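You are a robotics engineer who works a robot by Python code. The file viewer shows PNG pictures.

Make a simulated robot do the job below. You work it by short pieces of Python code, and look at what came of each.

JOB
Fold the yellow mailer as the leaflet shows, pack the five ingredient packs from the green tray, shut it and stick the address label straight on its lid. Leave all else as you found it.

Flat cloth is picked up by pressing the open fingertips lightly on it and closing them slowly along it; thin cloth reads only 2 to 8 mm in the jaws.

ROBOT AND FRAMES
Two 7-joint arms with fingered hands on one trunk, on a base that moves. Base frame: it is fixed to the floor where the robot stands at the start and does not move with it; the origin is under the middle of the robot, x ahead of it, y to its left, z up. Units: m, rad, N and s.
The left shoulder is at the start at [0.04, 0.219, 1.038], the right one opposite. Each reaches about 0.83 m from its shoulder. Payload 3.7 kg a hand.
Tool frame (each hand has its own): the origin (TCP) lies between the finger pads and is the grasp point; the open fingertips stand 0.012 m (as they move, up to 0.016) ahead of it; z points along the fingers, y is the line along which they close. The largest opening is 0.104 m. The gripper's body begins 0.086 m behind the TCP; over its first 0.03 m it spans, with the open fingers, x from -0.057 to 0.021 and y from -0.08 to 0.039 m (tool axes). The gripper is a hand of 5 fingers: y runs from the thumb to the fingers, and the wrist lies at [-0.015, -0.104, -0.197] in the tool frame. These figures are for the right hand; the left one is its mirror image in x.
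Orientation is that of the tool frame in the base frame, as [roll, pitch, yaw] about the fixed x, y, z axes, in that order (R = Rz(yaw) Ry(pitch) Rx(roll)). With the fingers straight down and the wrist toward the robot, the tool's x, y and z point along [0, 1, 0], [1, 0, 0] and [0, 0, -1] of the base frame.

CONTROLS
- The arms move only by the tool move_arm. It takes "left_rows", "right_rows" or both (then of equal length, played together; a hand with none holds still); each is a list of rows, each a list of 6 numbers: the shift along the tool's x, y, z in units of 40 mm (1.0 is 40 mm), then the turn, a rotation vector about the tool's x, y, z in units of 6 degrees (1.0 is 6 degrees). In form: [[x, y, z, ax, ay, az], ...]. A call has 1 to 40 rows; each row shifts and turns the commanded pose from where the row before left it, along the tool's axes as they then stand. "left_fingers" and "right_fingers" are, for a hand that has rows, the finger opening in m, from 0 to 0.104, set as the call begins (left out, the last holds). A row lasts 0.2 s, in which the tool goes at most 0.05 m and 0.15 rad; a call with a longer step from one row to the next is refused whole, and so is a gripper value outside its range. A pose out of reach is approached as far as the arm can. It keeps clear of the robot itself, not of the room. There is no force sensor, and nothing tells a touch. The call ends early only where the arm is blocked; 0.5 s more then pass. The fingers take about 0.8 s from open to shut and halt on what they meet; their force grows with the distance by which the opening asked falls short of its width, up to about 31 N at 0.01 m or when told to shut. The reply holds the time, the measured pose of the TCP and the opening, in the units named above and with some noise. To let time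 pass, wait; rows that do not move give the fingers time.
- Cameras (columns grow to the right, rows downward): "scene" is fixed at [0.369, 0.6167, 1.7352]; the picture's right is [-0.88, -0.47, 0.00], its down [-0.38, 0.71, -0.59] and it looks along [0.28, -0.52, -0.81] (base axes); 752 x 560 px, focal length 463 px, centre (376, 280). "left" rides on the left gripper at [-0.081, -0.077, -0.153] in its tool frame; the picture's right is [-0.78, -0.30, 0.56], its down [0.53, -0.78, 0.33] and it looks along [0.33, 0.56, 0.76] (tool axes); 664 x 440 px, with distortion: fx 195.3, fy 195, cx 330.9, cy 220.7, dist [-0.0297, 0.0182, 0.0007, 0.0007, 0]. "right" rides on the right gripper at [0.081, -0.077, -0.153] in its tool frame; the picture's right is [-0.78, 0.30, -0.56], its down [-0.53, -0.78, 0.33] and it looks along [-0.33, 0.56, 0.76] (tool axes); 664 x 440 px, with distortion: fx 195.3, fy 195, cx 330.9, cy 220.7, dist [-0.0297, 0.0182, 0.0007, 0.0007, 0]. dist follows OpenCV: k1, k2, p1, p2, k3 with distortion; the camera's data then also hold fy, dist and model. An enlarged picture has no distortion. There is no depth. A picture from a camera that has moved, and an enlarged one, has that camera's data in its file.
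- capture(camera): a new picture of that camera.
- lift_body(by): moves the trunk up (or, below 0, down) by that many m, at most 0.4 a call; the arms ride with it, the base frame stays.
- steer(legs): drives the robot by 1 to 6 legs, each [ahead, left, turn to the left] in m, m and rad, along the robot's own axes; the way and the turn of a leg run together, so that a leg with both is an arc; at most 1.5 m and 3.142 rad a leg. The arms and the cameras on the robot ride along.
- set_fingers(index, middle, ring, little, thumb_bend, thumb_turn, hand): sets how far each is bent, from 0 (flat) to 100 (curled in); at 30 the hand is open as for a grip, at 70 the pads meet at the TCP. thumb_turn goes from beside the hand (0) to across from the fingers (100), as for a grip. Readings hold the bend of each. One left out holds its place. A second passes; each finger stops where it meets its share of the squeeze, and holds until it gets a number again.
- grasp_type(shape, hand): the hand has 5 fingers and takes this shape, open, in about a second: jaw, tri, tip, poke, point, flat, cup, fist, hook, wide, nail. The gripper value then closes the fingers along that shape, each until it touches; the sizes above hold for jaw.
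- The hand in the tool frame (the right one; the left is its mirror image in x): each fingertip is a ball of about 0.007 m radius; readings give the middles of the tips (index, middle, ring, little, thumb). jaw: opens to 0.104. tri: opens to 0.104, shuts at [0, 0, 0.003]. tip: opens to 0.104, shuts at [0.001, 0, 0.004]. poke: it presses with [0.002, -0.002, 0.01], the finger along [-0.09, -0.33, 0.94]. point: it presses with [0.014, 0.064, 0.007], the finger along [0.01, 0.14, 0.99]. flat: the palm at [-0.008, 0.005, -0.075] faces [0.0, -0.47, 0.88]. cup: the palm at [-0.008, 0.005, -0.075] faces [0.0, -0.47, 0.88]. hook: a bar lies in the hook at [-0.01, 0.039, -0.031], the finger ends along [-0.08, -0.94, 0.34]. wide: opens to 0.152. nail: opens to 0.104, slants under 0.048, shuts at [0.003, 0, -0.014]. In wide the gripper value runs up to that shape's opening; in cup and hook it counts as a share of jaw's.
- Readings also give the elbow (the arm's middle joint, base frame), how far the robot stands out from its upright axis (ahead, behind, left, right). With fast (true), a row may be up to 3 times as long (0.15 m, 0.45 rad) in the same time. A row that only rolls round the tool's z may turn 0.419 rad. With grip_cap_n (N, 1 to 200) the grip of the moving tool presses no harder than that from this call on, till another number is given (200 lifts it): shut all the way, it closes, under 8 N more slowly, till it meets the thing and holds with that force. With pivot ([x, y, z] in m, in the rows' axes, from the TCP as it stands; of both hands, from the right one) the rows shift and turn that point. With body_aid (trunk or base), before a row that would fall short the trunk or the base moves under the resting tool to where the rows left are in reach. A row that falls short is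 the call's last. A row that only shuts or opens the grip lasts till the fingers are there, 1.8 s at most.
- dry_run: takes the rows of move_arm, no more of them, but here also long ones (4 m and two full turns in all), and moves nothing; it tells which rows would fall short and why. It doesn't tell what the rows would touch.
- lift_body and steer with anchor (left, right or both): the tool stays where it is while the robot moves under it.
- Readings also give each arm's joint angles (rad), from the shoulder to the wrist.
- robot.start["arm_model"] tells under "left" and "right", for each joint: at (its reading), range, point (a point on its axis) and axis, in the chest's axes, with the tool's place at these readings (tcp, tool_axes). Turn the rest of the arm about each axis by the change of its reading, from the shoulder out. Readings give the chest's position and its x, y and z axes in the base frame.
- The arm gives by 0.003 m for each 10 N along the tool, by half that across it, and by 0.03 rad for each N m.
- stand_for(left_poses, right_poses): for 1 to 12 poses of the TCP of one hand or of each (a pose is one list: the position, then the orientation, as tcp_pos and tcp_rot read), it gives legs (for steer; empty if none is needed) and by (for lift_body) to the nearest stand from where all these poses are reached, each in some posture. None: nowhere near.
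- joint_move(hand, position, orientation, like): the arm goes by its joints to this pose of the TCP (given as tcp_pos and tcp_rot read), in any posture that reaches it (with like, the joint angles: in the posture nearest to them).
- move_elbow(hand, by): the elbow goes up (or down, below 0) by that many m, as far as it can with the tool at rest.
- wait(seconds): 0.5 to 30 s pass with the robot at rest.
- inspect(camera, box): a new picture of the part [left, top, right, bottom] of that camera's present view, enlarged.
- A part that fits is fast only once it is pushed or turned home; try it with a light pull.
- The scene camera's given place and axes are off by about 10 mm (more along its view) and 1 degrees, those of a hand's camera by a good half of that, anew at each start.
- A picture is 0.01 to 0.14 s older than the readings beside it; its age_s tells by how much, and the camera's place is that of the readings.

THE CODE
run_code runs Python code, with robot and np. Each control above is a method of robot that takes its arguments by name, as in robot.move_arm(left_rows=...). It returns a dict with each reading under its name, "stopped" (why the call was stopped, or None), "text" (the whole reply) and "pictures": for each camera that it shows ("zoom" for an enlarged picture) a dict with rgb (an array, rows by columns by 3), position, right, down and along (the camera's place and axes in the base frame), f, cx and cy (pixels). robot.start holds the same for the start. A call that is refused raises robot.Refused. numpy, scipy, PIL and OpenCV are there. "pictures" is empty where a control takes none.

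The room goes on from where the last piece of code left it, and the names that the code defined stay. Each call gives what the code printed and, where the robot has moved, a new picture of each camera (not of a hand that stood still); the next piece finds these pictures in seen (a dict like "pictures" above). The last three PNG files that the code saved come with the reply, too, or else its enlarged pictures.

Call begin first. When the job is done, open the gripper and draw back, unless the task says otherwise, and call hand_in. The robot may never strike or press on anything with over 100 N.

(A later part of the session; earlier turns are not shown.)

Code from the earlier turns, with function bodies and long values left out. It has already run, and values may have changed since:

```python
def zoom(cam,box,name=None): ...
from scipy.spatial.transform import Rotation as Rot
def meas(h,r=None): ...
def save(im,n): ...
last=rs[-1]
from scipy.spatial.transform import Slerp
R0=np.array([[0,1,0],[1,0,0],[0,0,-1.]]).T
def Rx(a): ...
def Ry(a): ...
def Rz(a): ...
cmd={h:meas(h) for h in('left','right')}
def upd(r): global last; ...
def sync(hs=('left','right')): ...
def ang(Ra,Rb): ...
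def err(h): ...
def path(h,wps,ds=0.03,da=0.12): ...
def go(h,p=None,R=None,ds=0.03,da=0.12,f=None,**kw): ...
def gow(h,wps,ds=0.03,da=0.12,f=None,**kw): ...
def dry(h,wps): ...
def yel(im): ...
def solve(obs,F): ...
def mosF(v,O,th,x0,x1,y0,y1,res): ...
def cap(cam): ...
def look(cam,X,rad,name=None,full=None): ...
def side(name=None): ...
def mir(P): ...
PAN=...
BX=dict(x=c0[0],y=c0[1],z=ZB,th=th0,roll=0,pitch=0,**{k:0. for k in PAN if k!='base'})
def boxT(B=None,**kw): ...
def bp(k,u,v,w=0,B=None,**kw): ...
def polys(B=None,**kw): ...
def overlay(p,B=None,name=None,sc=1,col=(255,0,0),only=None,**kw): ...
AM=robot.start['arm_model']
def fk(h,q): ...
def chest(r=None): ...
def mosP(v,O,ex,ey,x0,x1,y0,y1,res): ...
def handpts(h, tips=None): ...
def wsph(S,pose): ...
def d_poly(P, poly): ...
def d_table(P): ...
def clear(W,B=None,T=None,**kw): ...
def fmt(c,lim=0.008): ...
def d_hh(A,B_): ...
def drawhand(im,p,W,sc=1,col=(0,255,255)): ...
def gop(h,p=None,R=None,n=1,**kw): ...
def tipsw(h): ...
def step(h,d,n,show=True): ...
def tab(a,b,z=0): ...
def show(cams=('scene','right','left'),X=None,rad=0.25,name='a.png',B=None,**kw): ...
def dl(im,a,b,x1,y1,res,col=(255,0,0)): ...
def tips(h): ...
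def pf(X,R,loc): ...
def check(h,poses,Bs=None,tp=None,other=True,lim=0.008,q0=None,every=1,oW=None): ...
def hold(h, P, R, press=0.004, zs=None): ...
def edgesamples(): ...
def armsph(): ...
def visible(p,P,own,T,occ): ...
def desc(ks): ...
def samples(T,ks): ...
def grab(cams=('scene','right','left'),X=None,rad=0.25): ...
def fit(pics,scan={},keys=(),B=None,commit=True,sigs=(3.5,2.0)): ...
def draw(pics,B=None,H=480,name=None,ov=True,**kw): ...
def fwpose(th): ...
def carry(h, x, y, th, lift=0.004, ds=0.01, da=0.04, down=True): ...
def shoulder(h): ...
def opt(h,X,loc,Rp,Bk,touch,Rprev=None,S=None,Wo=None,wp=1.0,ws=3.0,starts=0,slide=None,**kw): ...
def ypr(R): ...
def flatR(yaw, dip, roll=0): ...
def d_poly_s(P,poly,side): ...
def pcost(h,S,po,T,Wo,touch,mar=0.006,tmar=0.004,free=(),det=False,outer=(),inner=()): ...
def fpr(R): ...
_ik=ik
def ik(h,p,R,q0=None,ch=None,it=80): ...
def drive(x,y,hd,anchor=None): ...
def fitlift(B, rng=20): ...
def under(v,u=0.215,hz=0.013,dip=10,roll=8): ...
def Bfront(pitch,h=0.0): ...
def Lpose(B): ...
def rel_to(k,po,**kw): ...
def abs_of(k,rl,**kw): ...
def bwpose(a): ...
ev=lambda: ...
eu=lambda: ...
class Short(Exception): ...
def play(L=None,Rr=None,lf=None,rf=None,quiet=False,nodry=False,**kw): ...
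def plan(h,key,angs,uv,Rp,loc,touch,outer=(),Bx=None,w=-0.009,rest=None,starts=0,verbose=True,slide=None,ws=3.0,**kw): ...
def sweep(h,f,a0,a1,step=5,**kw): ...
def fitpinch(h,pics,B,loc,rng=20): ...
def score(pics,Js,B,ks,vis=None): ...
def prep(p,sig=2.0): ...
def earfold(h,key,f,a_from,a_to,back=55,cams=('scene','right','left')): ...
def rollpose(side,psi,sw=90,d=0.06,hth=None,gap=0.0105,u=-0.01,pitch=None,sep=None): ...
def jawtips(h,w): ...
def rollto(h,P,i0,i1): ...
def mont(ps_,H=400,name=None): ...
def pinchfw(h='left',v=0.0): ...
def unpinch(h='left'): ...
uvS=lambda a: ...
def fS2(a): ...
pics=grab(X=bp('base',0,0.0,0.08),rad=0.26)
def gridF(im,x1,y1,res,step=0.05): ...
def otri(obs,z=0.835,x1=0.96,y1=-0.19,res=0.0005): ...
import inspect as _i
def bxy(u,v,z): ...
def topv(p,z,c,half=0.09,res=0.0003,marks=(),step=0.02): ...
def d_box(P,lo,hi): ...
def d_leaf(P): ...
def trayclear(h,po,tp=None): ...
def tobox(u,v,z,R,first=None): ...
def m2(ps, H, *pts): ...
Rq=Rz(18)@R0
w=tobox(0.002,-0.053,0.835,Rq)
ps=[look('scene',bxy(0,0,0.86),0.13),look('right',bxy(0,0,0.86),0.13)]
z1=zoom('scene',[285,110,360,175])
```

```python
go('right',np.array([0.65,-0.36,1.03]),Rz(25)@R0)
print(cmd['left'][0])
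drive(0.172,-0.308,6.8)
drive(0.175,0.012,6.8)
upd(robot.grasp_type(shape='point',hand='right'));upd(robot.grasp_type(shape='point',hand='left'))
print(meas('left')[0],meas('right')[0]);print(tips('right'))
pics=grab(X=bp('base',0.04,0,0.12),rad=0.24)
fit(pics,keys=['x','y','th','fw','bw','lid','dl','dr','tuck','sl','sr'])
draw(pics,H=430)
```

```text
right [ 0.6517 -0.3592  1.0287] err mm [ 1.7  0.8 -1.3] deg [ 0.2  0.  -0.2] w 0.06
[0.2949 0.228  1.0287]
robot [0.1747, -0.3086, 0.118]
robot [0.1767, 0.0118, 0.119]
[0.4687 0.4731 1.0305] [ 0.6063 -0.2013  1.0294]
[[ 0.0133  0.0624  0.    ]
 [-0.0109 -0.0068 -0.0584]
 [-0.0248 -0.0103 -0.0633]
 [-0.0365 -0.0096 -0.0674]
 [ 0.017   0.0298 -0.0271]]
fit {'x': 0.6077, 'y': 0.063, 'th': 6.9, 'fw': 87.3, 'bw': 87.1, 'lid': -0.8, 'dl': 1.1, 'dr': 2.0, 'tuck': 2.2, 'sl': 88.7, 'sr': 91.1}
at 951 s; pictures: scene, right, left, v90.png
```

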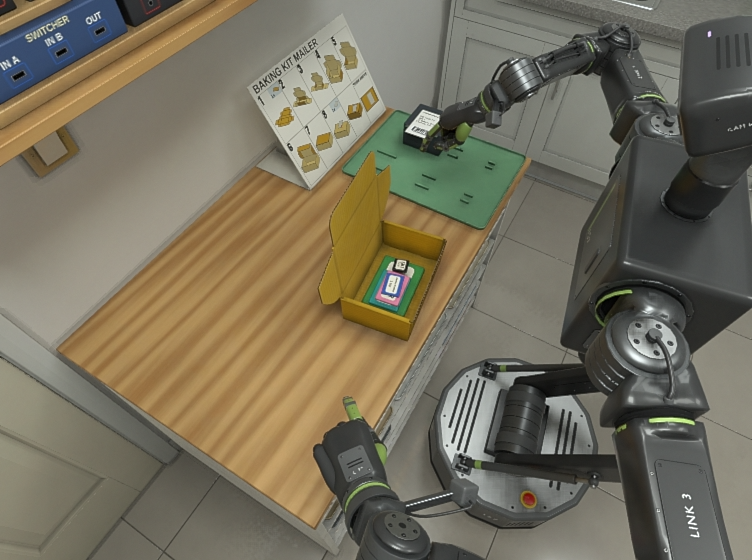

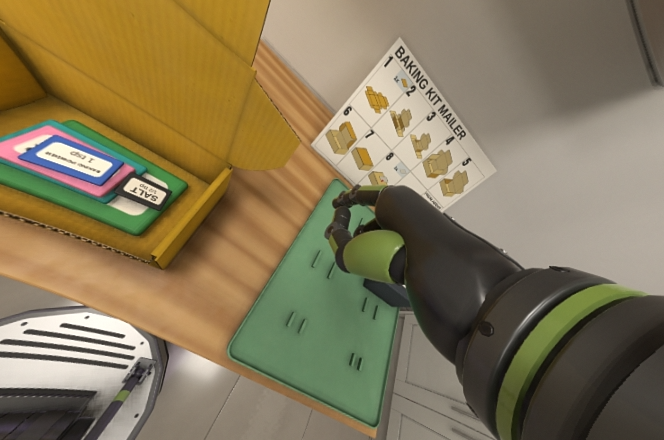

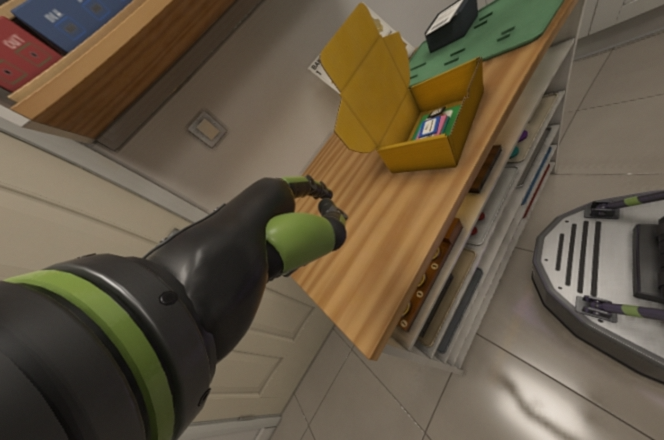

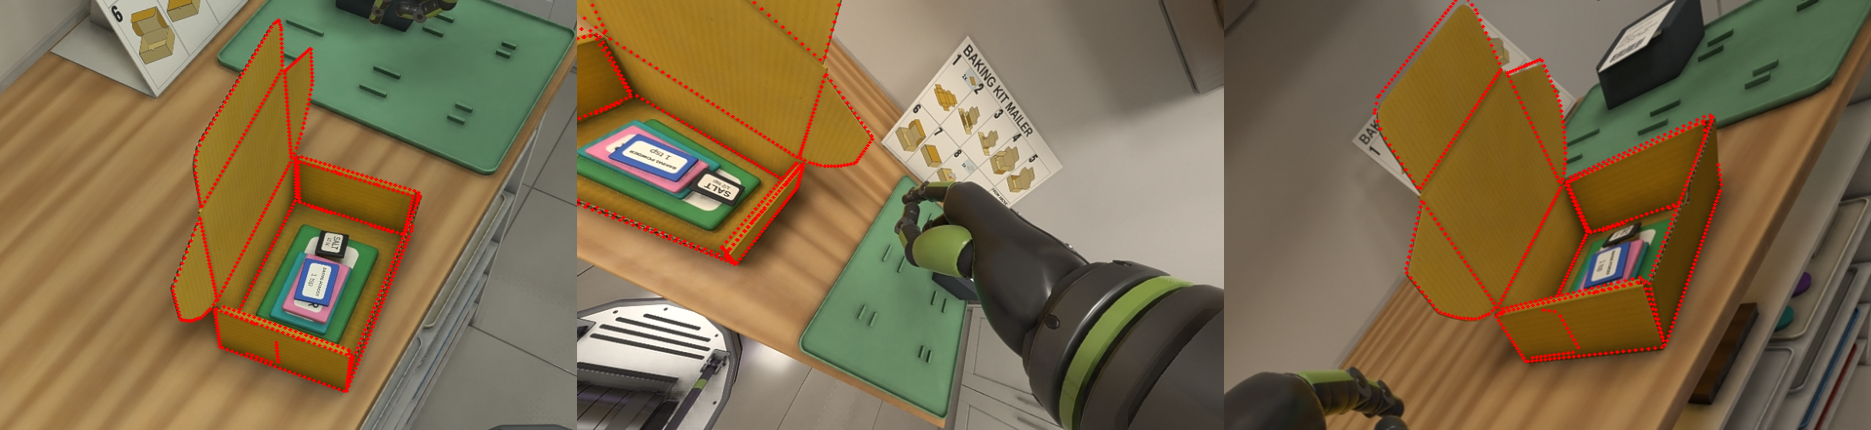

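```python
upd(robot.wait(seconds=0.5));print(tips('right'),tips('left'))
def ptR(yaw,dip,roll): # pointing index along yaw/dip (box frame); roll 0: palm down
    return Rz(BX['th']+yaw)@Ry(dip)@Rx(roll)@Ry(-90)@R0
locL=tips('left')[0].copy();locR=tips('right')[0].copy()
Xb=bp('lid',0.280,0.03,0.0085)
Bk={**BX,'tuck':100}
for Rp in [ptR(-35,10,-60),ptR(-45,15,-30),ptR(-30,5,-85)]:
    po,c=opt('left',Xb,locL,Rp,Bk,(['lid'],[0,10]),inner=('lid',))
    print(po[0].round(3),(Rz(-BX['th'])@po[1]).round(2).tolist(),c);check('left',[po],Bs=[{'tuck':100}],other=False,lim=0.02)
```

```text
[[ 0.0133  0.0624  0.    ]
 [-0.0109 -0.0068 -0.0584]
 [-0.0248 -0.0103 -0.0633]
 [-0.0365 -0.0096 -0.0674]
 [ 0.017   0.0298 -0.0271]] [[-0.0143  0.0626  0.0003]
 [ 0.0094 -0.0073 -0.0577]
 [ 0.0247 -0.0102 -0.0633]
 [ 0.0369 -0.0102 -0.0674]
 [-0.0192  0.0316 -0.0266]]
[0.654 0.065 0.984] [[0.16, 0.57, 0.81], [0.5, 0.66, -0.56], [-0.85, 0.49, -0.17]] {}
0 {'tuck': 100.0} [0.654 0.065 0.984] ik 0.3 m 0.42 lid:1.5(0) tuck:13.3(10) 
[0.654 0.1   0.97 ] [[0.49, 0.58, 0.65], [0.72, 0.14, -0.68], [-0.48, 0.81, -0.34]] {}
0 {'tuck': 100.0} [0.654 0.1   0.97 ] ik 0.0 m 0.52 fw:15.7(21) efl:17.3(21) lid:1.5(0) tuck:9.5(10) sl:14.0(21) tl:14.4(21) il:17.7(21) 
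[0.658 0.047 1.007] [[-0.02, 0.5, 0.86], [0.12, 0.86, -0.5], [-0.99, 0.1, -0.08]] {}
0 {'tuck': 100.0} [0.658 0.047 1.007] ik 0.3 m 0.41 lid:1.5(0) tuck:6.2(14)
at 951 s; pictures: scene, left
```

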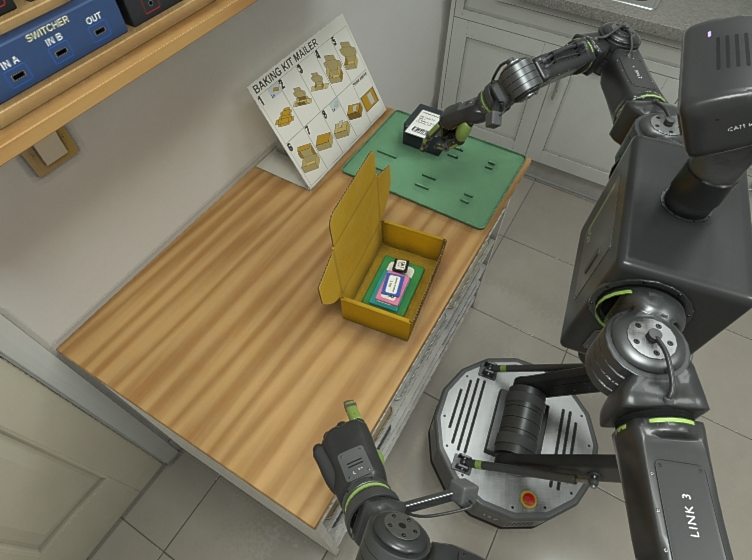

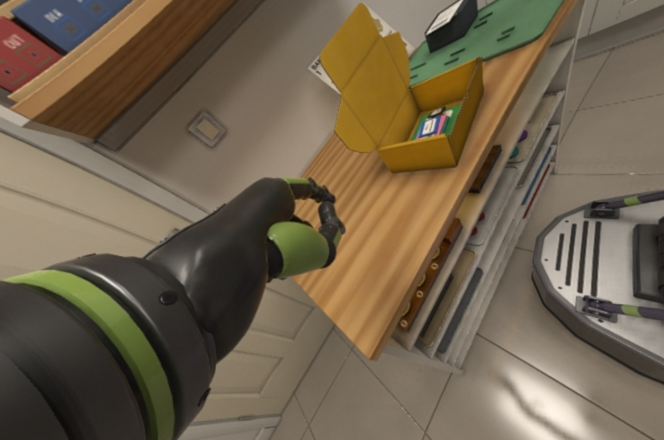

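```python
RB=ptR(-38,8,-58)
Xb=bp('lid',0.283,0.03,0.0085)
poB=pf(Xb,RB,locL);check('left',[poB],Bs=[{'tuck':100}],other=False,lim=0.02)
pre=pf(bp('lid',0.283,0.05,0.05),RB,locL)
w=[(np.array([0.52,0.30,1.02]),RB),(pre[0]+0.08*ev()-0.02*eu(),RB),pre]
check('left',path('left',w),every=3,lim=0.02)
gow('left',w)
gop('left',*pf(bp('lid',0.283,0.03,0.014),RB,locL))
fT=plan('right','tuck',[0,15,30,50,70,85,98],(0.366,0.005),lambda a:ptR(45,80-0.45*a,0),locR,(['tuck'],[0,10]),outer=('tuck',),starts=0)
```

```text
0 {'tuck': 100.0} [0.654 0.067 0.985] ik 0.2 m 0.47 fw:19.5(21) lid:1.5(0) tuck:12.8(10) 
0 {} [0.472 0.462 1.029] ik 0.0 m 0.51  
3 {} [0.483 0.425 1.027] ik 0.0 m 0.46  
6 {} [0.494 0.387 1.025] ik 0.0 m 0.27  
9 {} [0.505 0.35  1.023] ik 0.0 m 0.00  
12 {} [0.516 0.312 1.021] ik 0.0 m 0.13  
15 {} [0.54  0.253 1.009] ik 0.0 m 0.13  
18 {} [0.571 0.182 0.993] ik 0.0 m 0.23  
21 {} [0.601 0.107 0.988] ik 0.0 m 0.36  
22 {} [0.611 0.082 0.988] ik 0.0 m 0.41  
Traceback (most recent call last):
  File "code141", line 7, in <module>
    gow('left',w)
    ~~~^^^^^^^^^^
  File "code6", line 60, in gow
    return play(L=ps,lf=f,**kw) if h=='left' else play(Rr=ps,rf=f,**kw)
           ~~~~^^^^^^^^^^^^^^^^
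  File "code55", line 12, in play
    if 'short' in t.split('\n')[0] or 'would fall' in t: raise Short(t[:500])
                                                         ^^^^^^^^^^^^^^^^^^^^
Short: left hand would fall short: row 11, 12, 13, 14, 15, 16, 17, 18, 19, 20, 21, 22, 23 (row 11: joint 3, 5 at its end (1 is at the shoulder); short by 0.014 m and 0.105 rad; another posture of the arm reaches the last pose; with body_aid the robot looks for a place from which the rows are in reach)
left fingertips at the last pose, as now bent (base frame): [[0.641, 0.114, 1.031], [0.562, 0.109, 0.982], [0.559, 0.117, 0.969], [0.557, 0.125, 0.959], [0.602, 0.105, 1.021]]
at 951 s; pictures: scene
```

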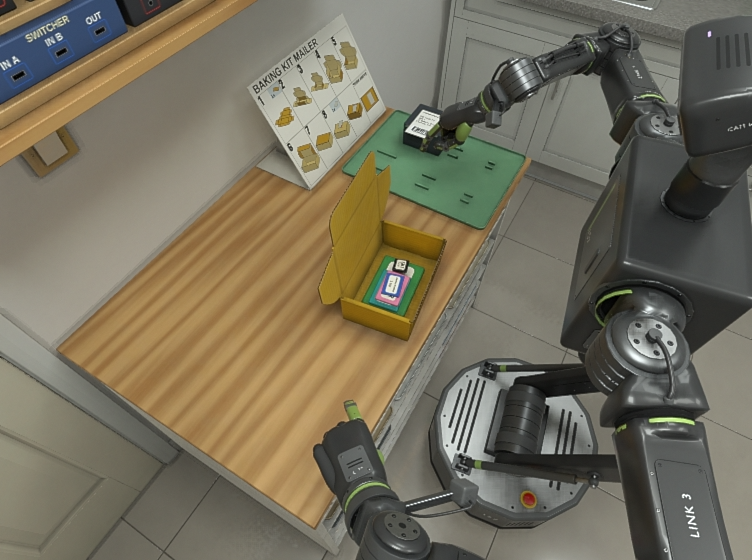

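```python
print(np.round(AM['left']['range'],2).tolist());print(np.round(last['left_joint angles'],2),np.round(last['right_joint angles'],2))
print(ik('left',*pre)[0].round(2),ik('left',*pre)[3].round(3))
Rl=cmd['left'][1]
for nm,w in [('a',[(np.array([0.55,0.22,1.03]),Rl),(pre[0]-0.02*eu()+0.03*ev()+[0,0,0.02],RB),pre]),
          ('b',[(np.array([0.55,0.20,1.03]),ptR(-38,45,-20)),(pre[0]-0.02*eu()+0.03*ev()+[0,0,0.02],ptR(-38,30,-58)),pre]),
          ('c',[(np.array([0.55,0.20,1.03]),ptR(-38,45,-50)),(pre[0]-0.02*eu()+0.03*ev()+[0,0,0.02],ptR(-38,25,-70)),pre])]:
    print(nm,dry('left',w).split('\n')[0][:300])
```

```text
[[-1.15, 2.97], [-0.4, 2.57], [-2.57, 2.57], [0.03, 2.51], [-2.86, 2.86], [-2.01, 2.01], [-3.0, 3.0]]
[ 1.53  1.89 -1.52  1.91  2.31 -0.97 -1.  ] [ 1.59  1.31 -1.43  2.37  1.11 -1.39  1.13]
[ 0.88  0.54 -1.79  2.1   2.12  1.61 -0.4 ] [0.38  0.406 1.005]
a every row is in reach
b left hand would fall short: row 1, 2, 3 (row 1: joint 4 at its end (1 is at the shoulder); short by 0.078 m and 0.192 rad; another posture of the arm reaches the last pose; with body_aid the robot looks for a place from which the rows are in reach)
c left hand would fall short: row 1, 2, 3 (row 1: joint 4 at its end (1 is at the shoulder); short by 0.119 m and 0.454 rad; another posture of the arm reaches the last pose; with body_aid the robot looks for a place from which the rows are in reach)
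at 951 s; pictures: scene
```

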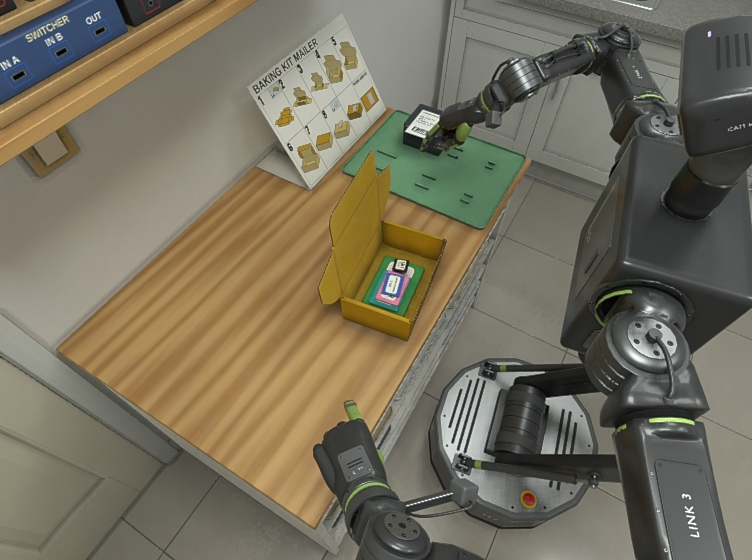

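```python
w=[(np.array([0.55,0.22,1.03]),Rl),(pre[0]-0.02*eu()+0.03*ev()+[0,0,0.02],RB),pre]
check('left',path('left',w),every=3,lim=0.03)
gow('left',w)
gop('left',*pf(bp('lid',0.283,0.03,0.014),RB,locL))
print(np.round(last['left_joint angles'],2),last['left_elbow'])
fT=plan('right','tuck',[0,15,30,50,70,85,98],(0.366,0.005),lambda a:ptR(45,75-0.4*a,0),locR,(['tuck'],[0,10]),outer=('tuck',),starts=0)
```

```text
0 {} [0.477 0.446 1.03 ] ik 0.0 m 0.52  
3 {} [0.505 0.361 1.03 ] ik 0.0 m 0.31  
6 {} [0.532 0.277 1.03 ] ik 0.0 m 0.19  
9 {} [0.553 0.212 1.028] ik 0.0 m 0.12  
12 {} [0.561 0.188 1.024] ik 0.0 m 0.05  
15 {} [0.569 0.165 1.019] ik 0.0 m 0.03  
18 {} [0.577 0.141 1.014] ik 0.0 m 0.08  
21 {} [0.585 0.117 1.009] ik 0.0 m 0.21  
24 {} [0.611 0.082 0.988] ik 0.0 m 0.41  
left [0.6117 0.078  0.9872] err mm [ 0.8 -3.7 -0.4] deg [ 0.3  0.  -0.1] w 0.096
left [0.6492 0.0654 0.9847] err mm [ 0.3 -0.7 -0.6] deg [ 0.1 -0.  -0.1] w 0.096
[ 0.33  0.4  -1.09  1.98 -1.22 -1.03  2.51] [0.2776, 0.3515, 0.9088]
0 [63. 47. 18.] {} tuck:-0.7(10) ik 0.0 m 0.71
15 [57. 42. 11.] {} tuck:0.0(0) ik 0.0 m 0.82
30 [52. 37.  7.] {} tuck:-0.0(0) ik 0.0 m 0.63
50 [50. 30.  5.] {} tuck:-0.0(0) ik 0.0 m 0.45
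70 [48. 23.  3.] {} tuck:0.0(0) ik 0.0 m 0.31
85 [47. 16.  2.] {} tuck:-0.0(0) ik 0.0 m 0.23
98 [47. 10.  1.] {} tuck:0.0(0) ik 0.0 m 0.23
at 958 s; pictures: scene, left
```

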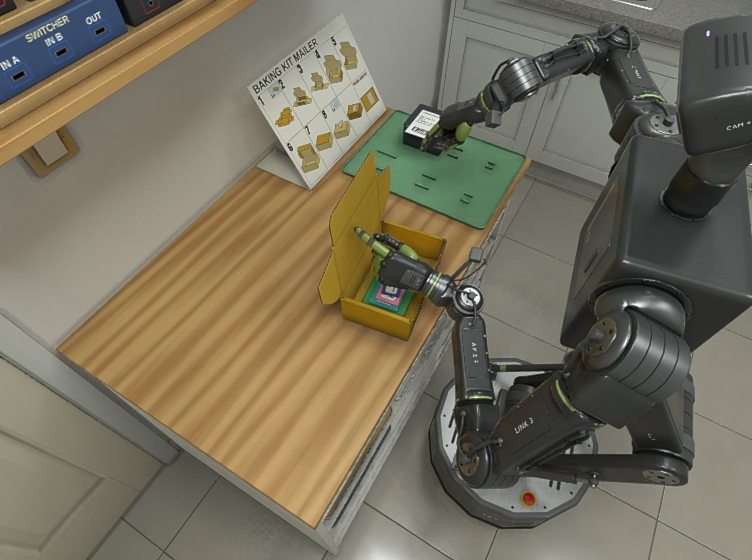

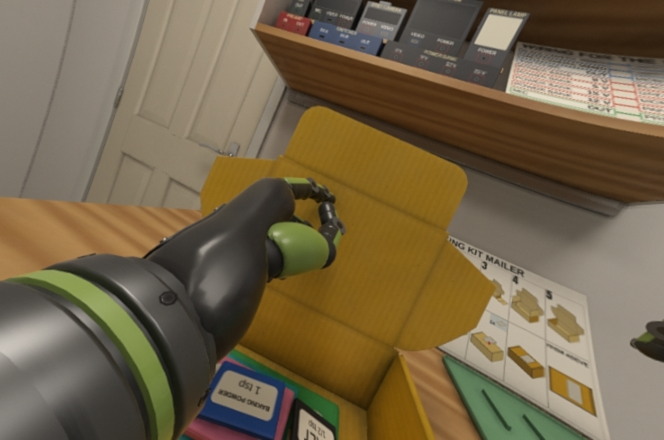

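```python
fT=plan('right','tuck',[0,15,30,50,70,85,98],(0.367,0.008),lambda a:ptR(50,85-0.42*a,0),locR,(['tuck'],[0]),outer=('tuck',),mar=0.003)
a0=fT(2,dw=-0.018)
w=[(np.array([0.60,-0.19,1.16]),a0[1]),(a0[0]+[0,0,0.05]-0.03*ev(),a0[1]),a0]
check('right',path('right',w),every=3,lim=0.02)
gow('right',w)
gop('right',*fT(2,dw=-0.006))
go('left',cmd['left'][0]+0.005*eu())
print(tipsw('right')[0],bp('tuck',0.367,0.008,-0.009));print(tipsw('left')[0],Xb)
```

```text
0 [80. 46. 36.] {'tuck': 3.0} tuck:0.0(0) ik 0.0 m 0.60
15 [74. 45. 28.] {} tuck:0.0(0) ik 0.0 m 0.68
30 [66. 41. 20.] {} tuck:-0.0(0) ik 0.0 m 0.81
50 [61. 36. 13.] {} tuck:-0.0(0) ik 0.0 m 0.64
70 [57. 30.  9.] {} tuck:0.0(0) ik 0.0 m 0.47
85 [55. 23.  6.] {} tuck:0.0(0) ik 0.0 m 0.36
98 [53. 17.  4.] {} tuck:0.0(0) ik 0.0 m 0.31
0 {} [ 0.606 -0.199  1.043] ik 0.0 m 0.20  
3 {} [ 0.604 -0.196  1.087] ik 0.0 m 0.42  
6 {} [ 0.601 -0.192  1.131] ik 0.0 m 0.56  
9 {} [ 0.614 -0.167  1.161] ik 0.0 m 0.43  
12 {} [ 0.655 -0.098  1.162] ik 0.0 m 0.47  
15 {} [ 0.696 -0.029  1.164] ik 0.0 m 0.48  
18 {} [0.707 0.024 1.114] ik 0.0 m 0.58 tuck:10.9(4) 
right [0.7059 0.0261 1.1145] err mm [-0.6  2.1  0.3] deg [0.1 0.3 0.1] w 0.0001
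right [0.6953 0.0204 1.1155] err mm [ 0.7 -2.1  0.9] deg [0.2 0.2 0.1] w 0.0001
left [0.654  0.0674 0.9843] err mm [ 0.1  0.7 -1. ] deg [-0.1  0.  -0.1] w 0.096
[0.7135 0.0816 1.1135] [0.7066 0.0829 1.1129]
[0.6833 0.103  1.029 ] [0.6836 0.1023 1.0298]
at 965 s; pictures: scene, right, left
```

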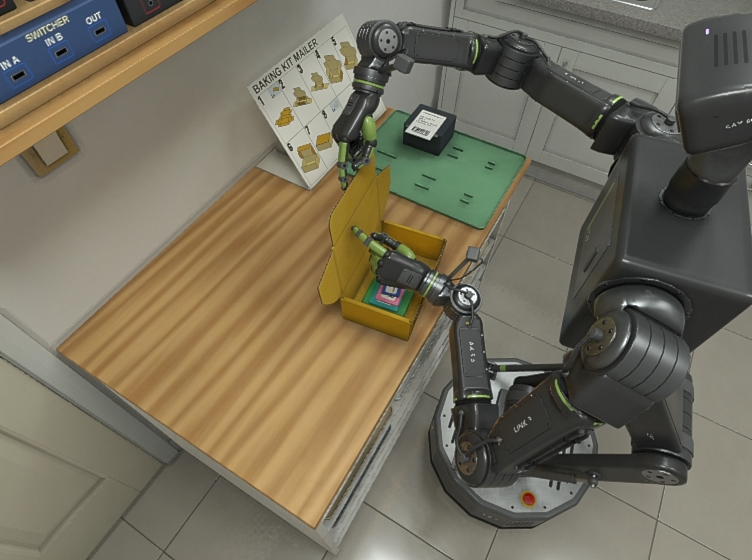

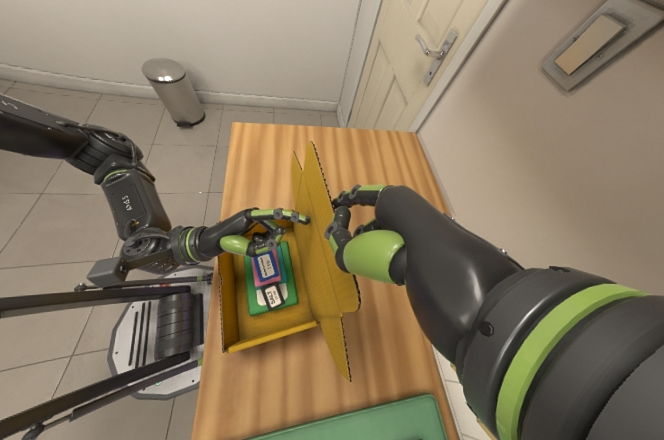

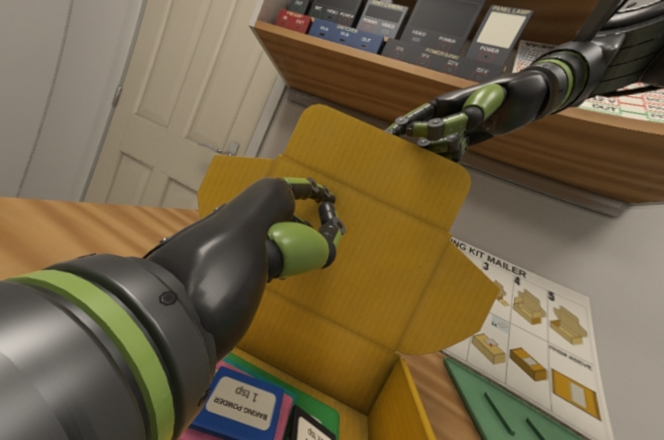

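```python
go('right',*fT(2),quiet=True)
sweep('right',fT,2,45,step=4)
print('left',err('left'))
pics=grab(X=bp('lid',0.25,0,0.04),rad=0.2)
B1=fit(pics,{'tuck':(10,70)},keys=['x','y','th','bw','lid','dl','dr'],commit=False)
draw(pics,B=B1,H=430)
```

```text
right [0.6443 0.0185 1.0995] err mm [1.2 0.2 4. ] deg [ 0.6 -0.3 -0.5] w 0.0001
left (array([-0.0001,  0.0002, -0.002 ]), array([ 0.0389, -0.0472,  0.1303]))
fit {'x': 0.6329, 'y': 0.0706, 'th': -1.1, 'bw': 87.4, 'lid': 9.1, 'dl': 4.3, 'dr': 4.4, 'tuck': 28.8}
at 968 s; pictures: scene, right, v91.png
```

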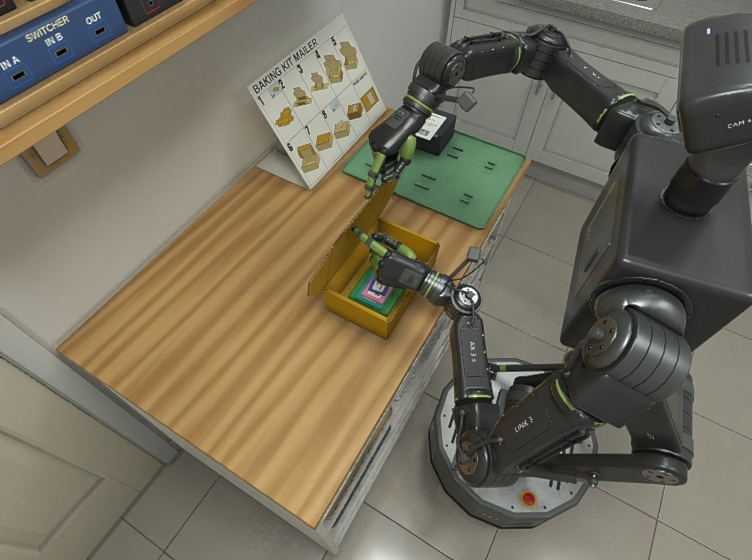

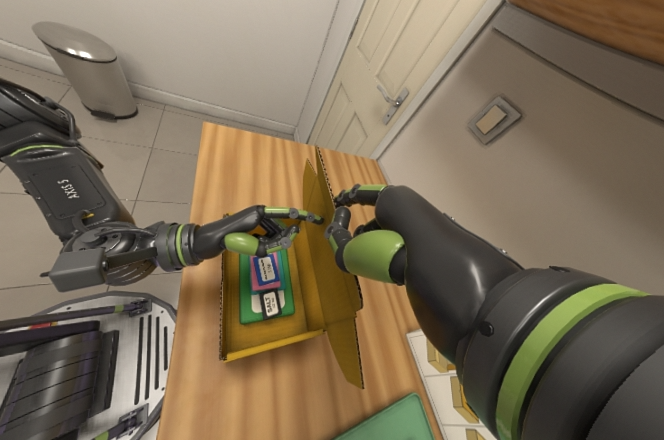

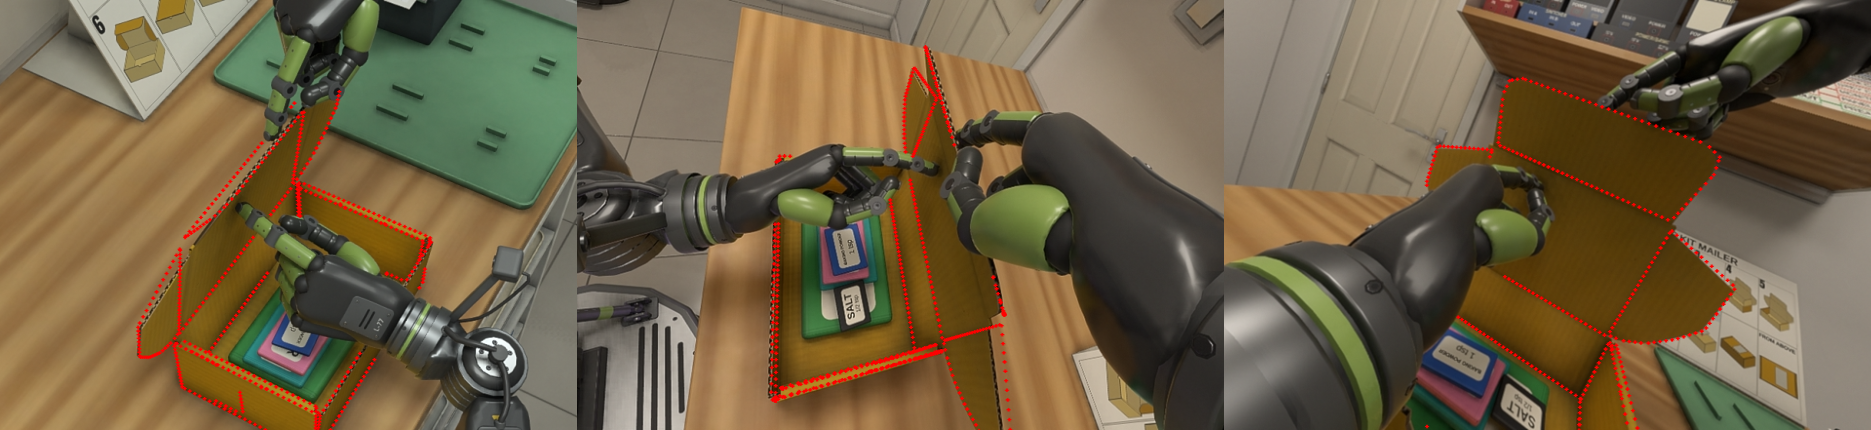

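```python
B2=fit(pics,{'pitch':(-6,6),'roll':(-4,4),'tuck':(15,50),'lid':(0,20)},keys=['x','y','z','th','bw','lid','dl','dr'],B=B1,commit=False)
B2=fit(pics,keys=['x','y','z','th','pitch','roll','bw','lid','dl','dr','tuck'],B=B2,commit=False,sigs=(5,3,2))
draw(pics,B=B2,H=430)
T=boxT(B2)
for h,k in(('right','tuck'),('left','lid')):
    R,t=T[k];print(h,((tipsw(h)-t)@R).round(4)[[0,4]])
```

```text
fit {'x': 0.6331, 'y': 0.0696, 'z': 0.8216, 'th': -1.0, 'bw': 86.9, 'lid': 9.6, 'dl': 4.5, 'dr': 4.3, 'pitch': -0.2, 'roll': -0.1, 'tuck': 28.3}
fit {'x': 0.6351, 'y': 0.0694, 'z': 0.818, 'th': -1.0, 'pitch': -1.6, 'roll': -0.5, 'bw': 86.2, 'lid': 12.6, 'dl': -0.1, 'dr': 2.5, 'tuck': 16.7}
right [[ 0.3717  0.0082 -0.0093]
 [ 0.3996 -0.0251 -0.004 ]]
left [[0.2864 0.0318 0.0085]
 [0.2852 0.0206 0.0499]]
at 968 s; pictures: v92.png
```

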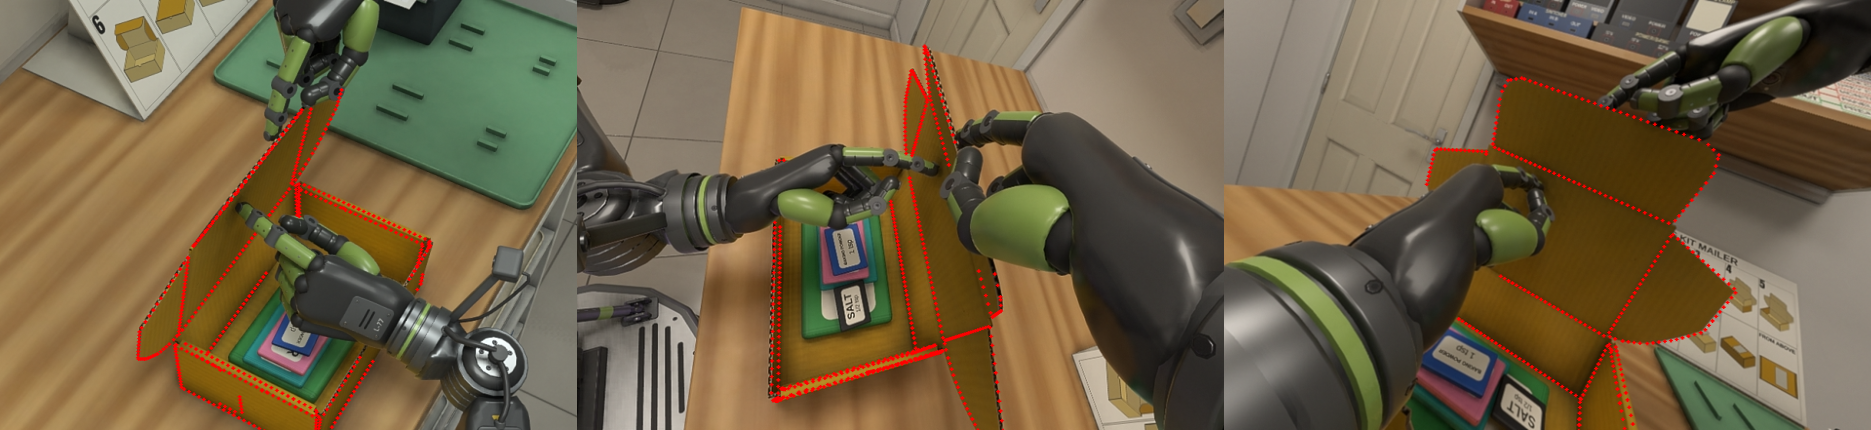

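```python
BX.update(B2)
Rcur=cmd['right'][1].copy();sync('right')
uvT=lambda a:(0.3717-0.020*np.clip((a-16.7)/50,0,1)-0.003*np.clip((a-66)/30,0,1),0.008+0.01*np.clip((a-16.7)/60,0,1))
Rend=ptR(58,50,0)
sl0=Slerp([0,1],Rot.from_matrix([Rcur,Rend]))
fT=plan('right','tuck',[16.7,25,40,55,70,85,98],uvT,lambda a:sl0(np.clip((a-30)/70,0,1)).as_matrix(),locR,(['tuck'],[0]),outer=('tuck',),mar=0.003,ws=1.0)
print(fT(16.7)[0]-cmd['right'][0],ang(fT(16.7)[1],cmd['right'][1]))
sweep('right',fT,16.7,42,step=3)
print('left',err('left'))
pics=grab(X=bp('lid',0.25,0,0.04),rad=0.2)
B1=fit(pics,{'tuck':(15,55)},keys=['x','y','th','bw','lid'],commit=False,sigs=(6,3.5,2))
draw(pics,B=B1,H=430)
def tipon(B,*hk):
    T=boxT(B)
    for h,k in hk:
        R,t=T[k];print(h,k,((tipsw(h)-t)@R).round(4)[[0,4]].tolist())
tipon(B1,('right','tuck'),('left','lid'))
```

```text
16.7 [70. 37. 15.] {} tuck:1.1(0) ik 0.0 m 0.70
25 [70. 37. 15.] {} tuck:1.1(0) ik 0.0 m 0.67
40 [68. 35. 13.] {} tuck:1.2(0) ik 0.0 m 0.59
55 [66. 30. 11.] {} tuck:1.2(0) ik 0.0 m 0.50
70 [64. 25.  8.] {} tuck:1.3(0) ik 0.0 m 0.42
85 [61. 18.  5.] {} tuck:1.3(0) ik 0.0 m 0.36
98 [60. 12.  3.] {} tuck:1.3(0) ik 0.0 m 0.33
[0.0011 0.0013 0.0014] 0.014393816663388527
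right [0.629  0.0239 1.08  ] err mm [-0.4 -0.8  3.2] deg [ 0.3 -0.1  0.2] w 0.0957
left (array([-0.0001,  0.0004, -0.0019]), array([-0.0796, -0.0402,  0.1785]))
fit {'x': 0.6374, 'y': 0.0694, 'th': -1.3, 'bw': 85.8, 'lid': 13.9, 'tuck': 39.1}
right tuck [[0.3659, 0.0104, -0.0088], [0.3924, -0.021, -0.0149]]
left lid [[0.2901, 0.0341, 0.0104], [0.2866, 0.0208, 0.0509]]
at 971 s; pictures: scene, right, left, v93.png
```

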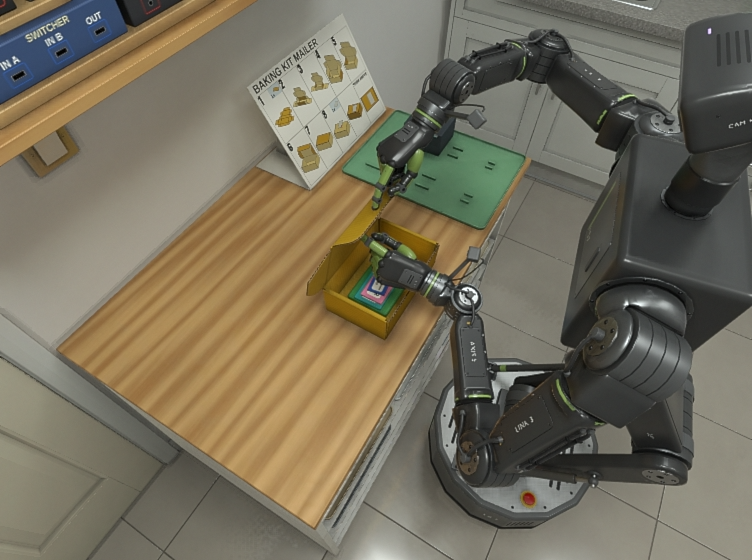

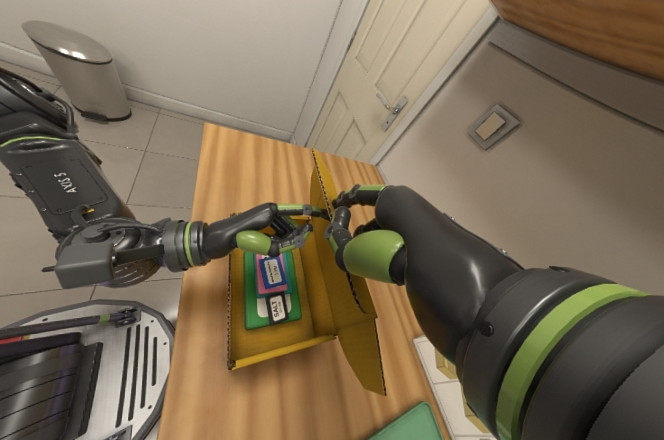

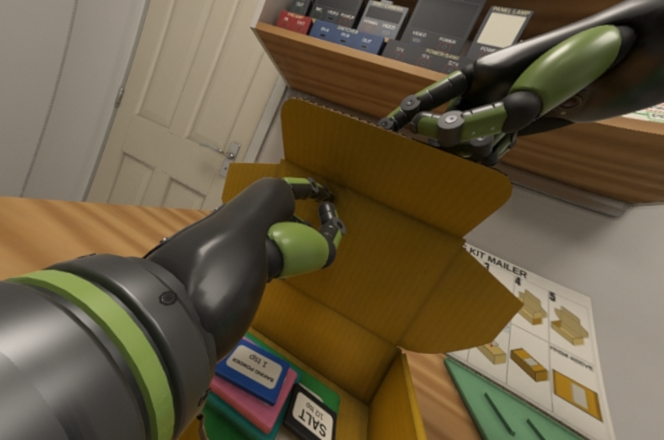

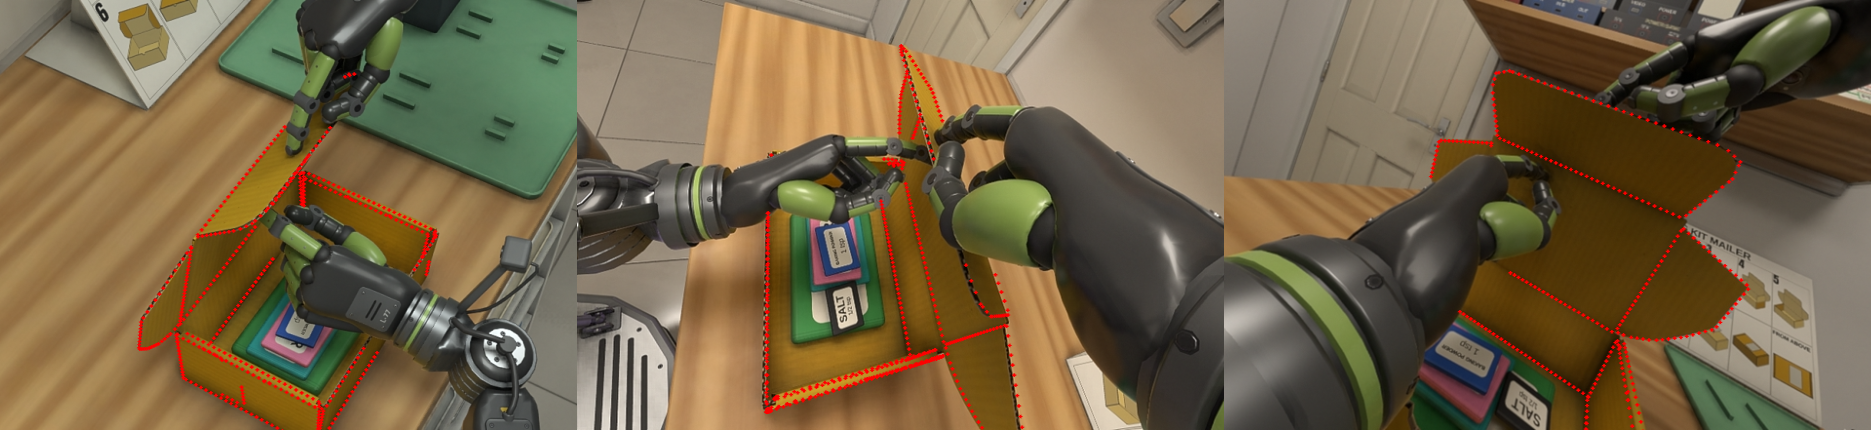

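```python
sweep('right',fT,42,66,step=3)
pics=grab(X=bp('lid',0.25,0,0.04),rad=0.2)
B1=fit(pics,{'tuck':(45,80)},keys=['x','y','th','bw','lid'],B=B1,commit=False,sigs=(6,3.5,2))
tipon(B1,('right','tuck'),('left','lid'))
pl,Rl=cmd['left'];dlid=boxT(B1)['lid'][0][:,0];nlid=boxT(B1)['lid'][0][:,2]
for d in (0,0.015,0.025):
    po=(pl-d*dlid+0.001*nlid,Rl);print(d,fmt(clear(wsph(handpts('left'),po),{**B1,'tuck':97}),0.02))
draw(pics,B=B1,H=430)
```

```text
right [0.6251 0.0279 1.0494] err mm [-1.1 -2.9  1.9] deg [ 0.3 -0.3  0.8] w 0.0957
fit {'x': 0.6373, 'y': 0.0702, 'th': -1.4, 'bw': 85.1, 'lid': 14.2, 'tuck': 63.0}
right tuck [[0.3579, 0.0116, -0.0078], [0.3818, -0.0198, -0.0183]]
left lid [[0.2909, 0.0325, 0.0105], [0.288, 0.0204, 0.0511]]
0 lid:5.4(0) tuck:-7.6(10)
0.015 lid:5.4(0) tuck:6.6(10)
0.025 fw:11.8(20) lid:5.4(0) tuck:16.5(10)
at 973 s; pictures: scene, right, left, v94.png
```

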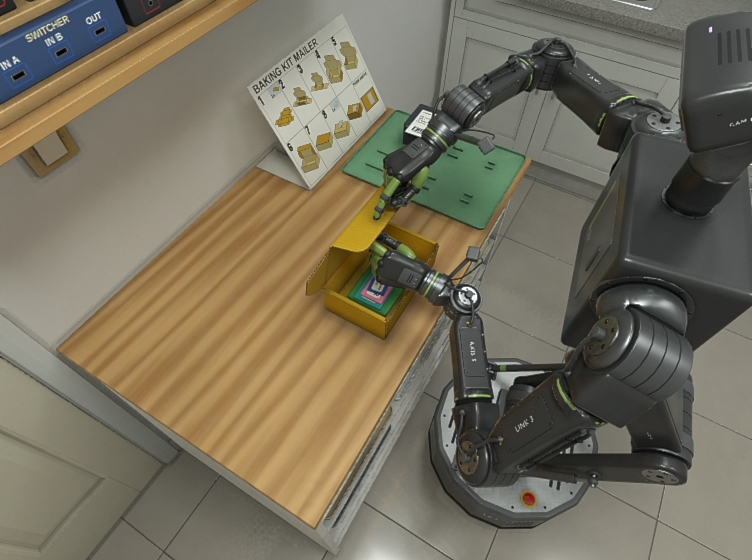

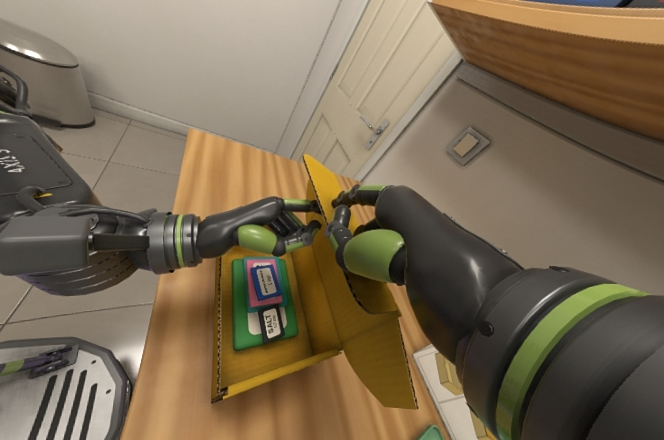

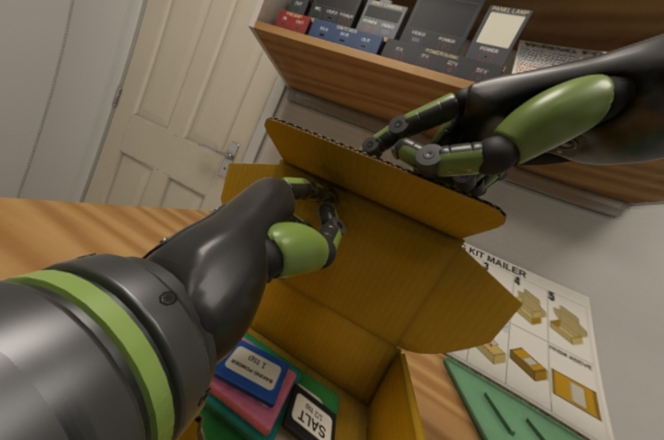

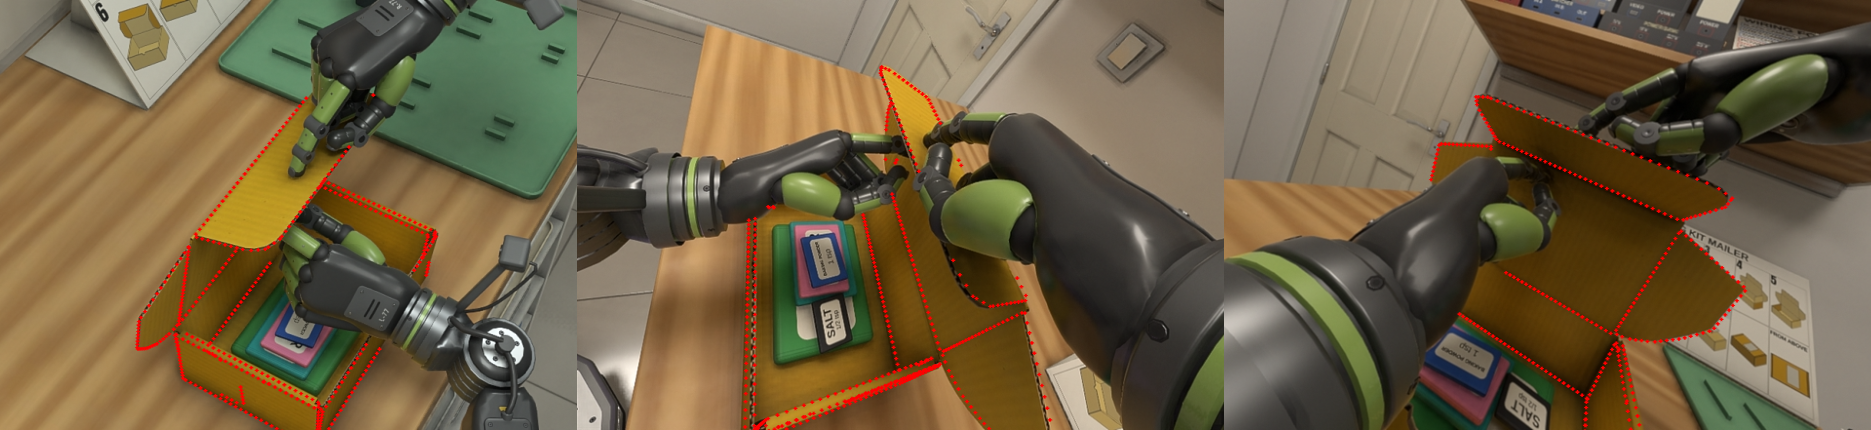

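```python
go('left',pl-0.02*dlid+0.001*nlid,Rl,ds=0.007)
sweep('right',fT,66,92,step=3)
pics=grab(X=bp('lid',0.25,0,0.04),rad=0.2)
B1=fit(pics,{'tuck':(70,105)},keys=['x','y','th','bw','lid'],B=B1,commit=False,sigs=(6,3.5,2))
tipon(B1,('right','tuck'),('left','lid'))
draw(pics,B=B1,H=430)
```

```text
left [0.6578 0.0674 0.9646] err mm [ 1.1  0.9 -0.9] deg [-0.  -0.1  0. ] w 0.096
right [0.6242 0.0347 1.0177] err mm [-2.9 -2.   0.1] deg [-0.3  0.   0.6] w 0.0957
fit {'x': 0.6376, 'y': 0.0689, 'th': -1.3, 'bw': 85.0, 'lid': 14.4, 'tuck': 89.3}
right tuck [[0.3553, 0.0167, -0.0098], [0.3763, -0.0167, -0.0217]]
left lid [[0.2704, 0.0338, 0.0113], [0.2676, 0.0217, 0.0519]]
at 976 s; pictures: scene, right, left, v95.png
```

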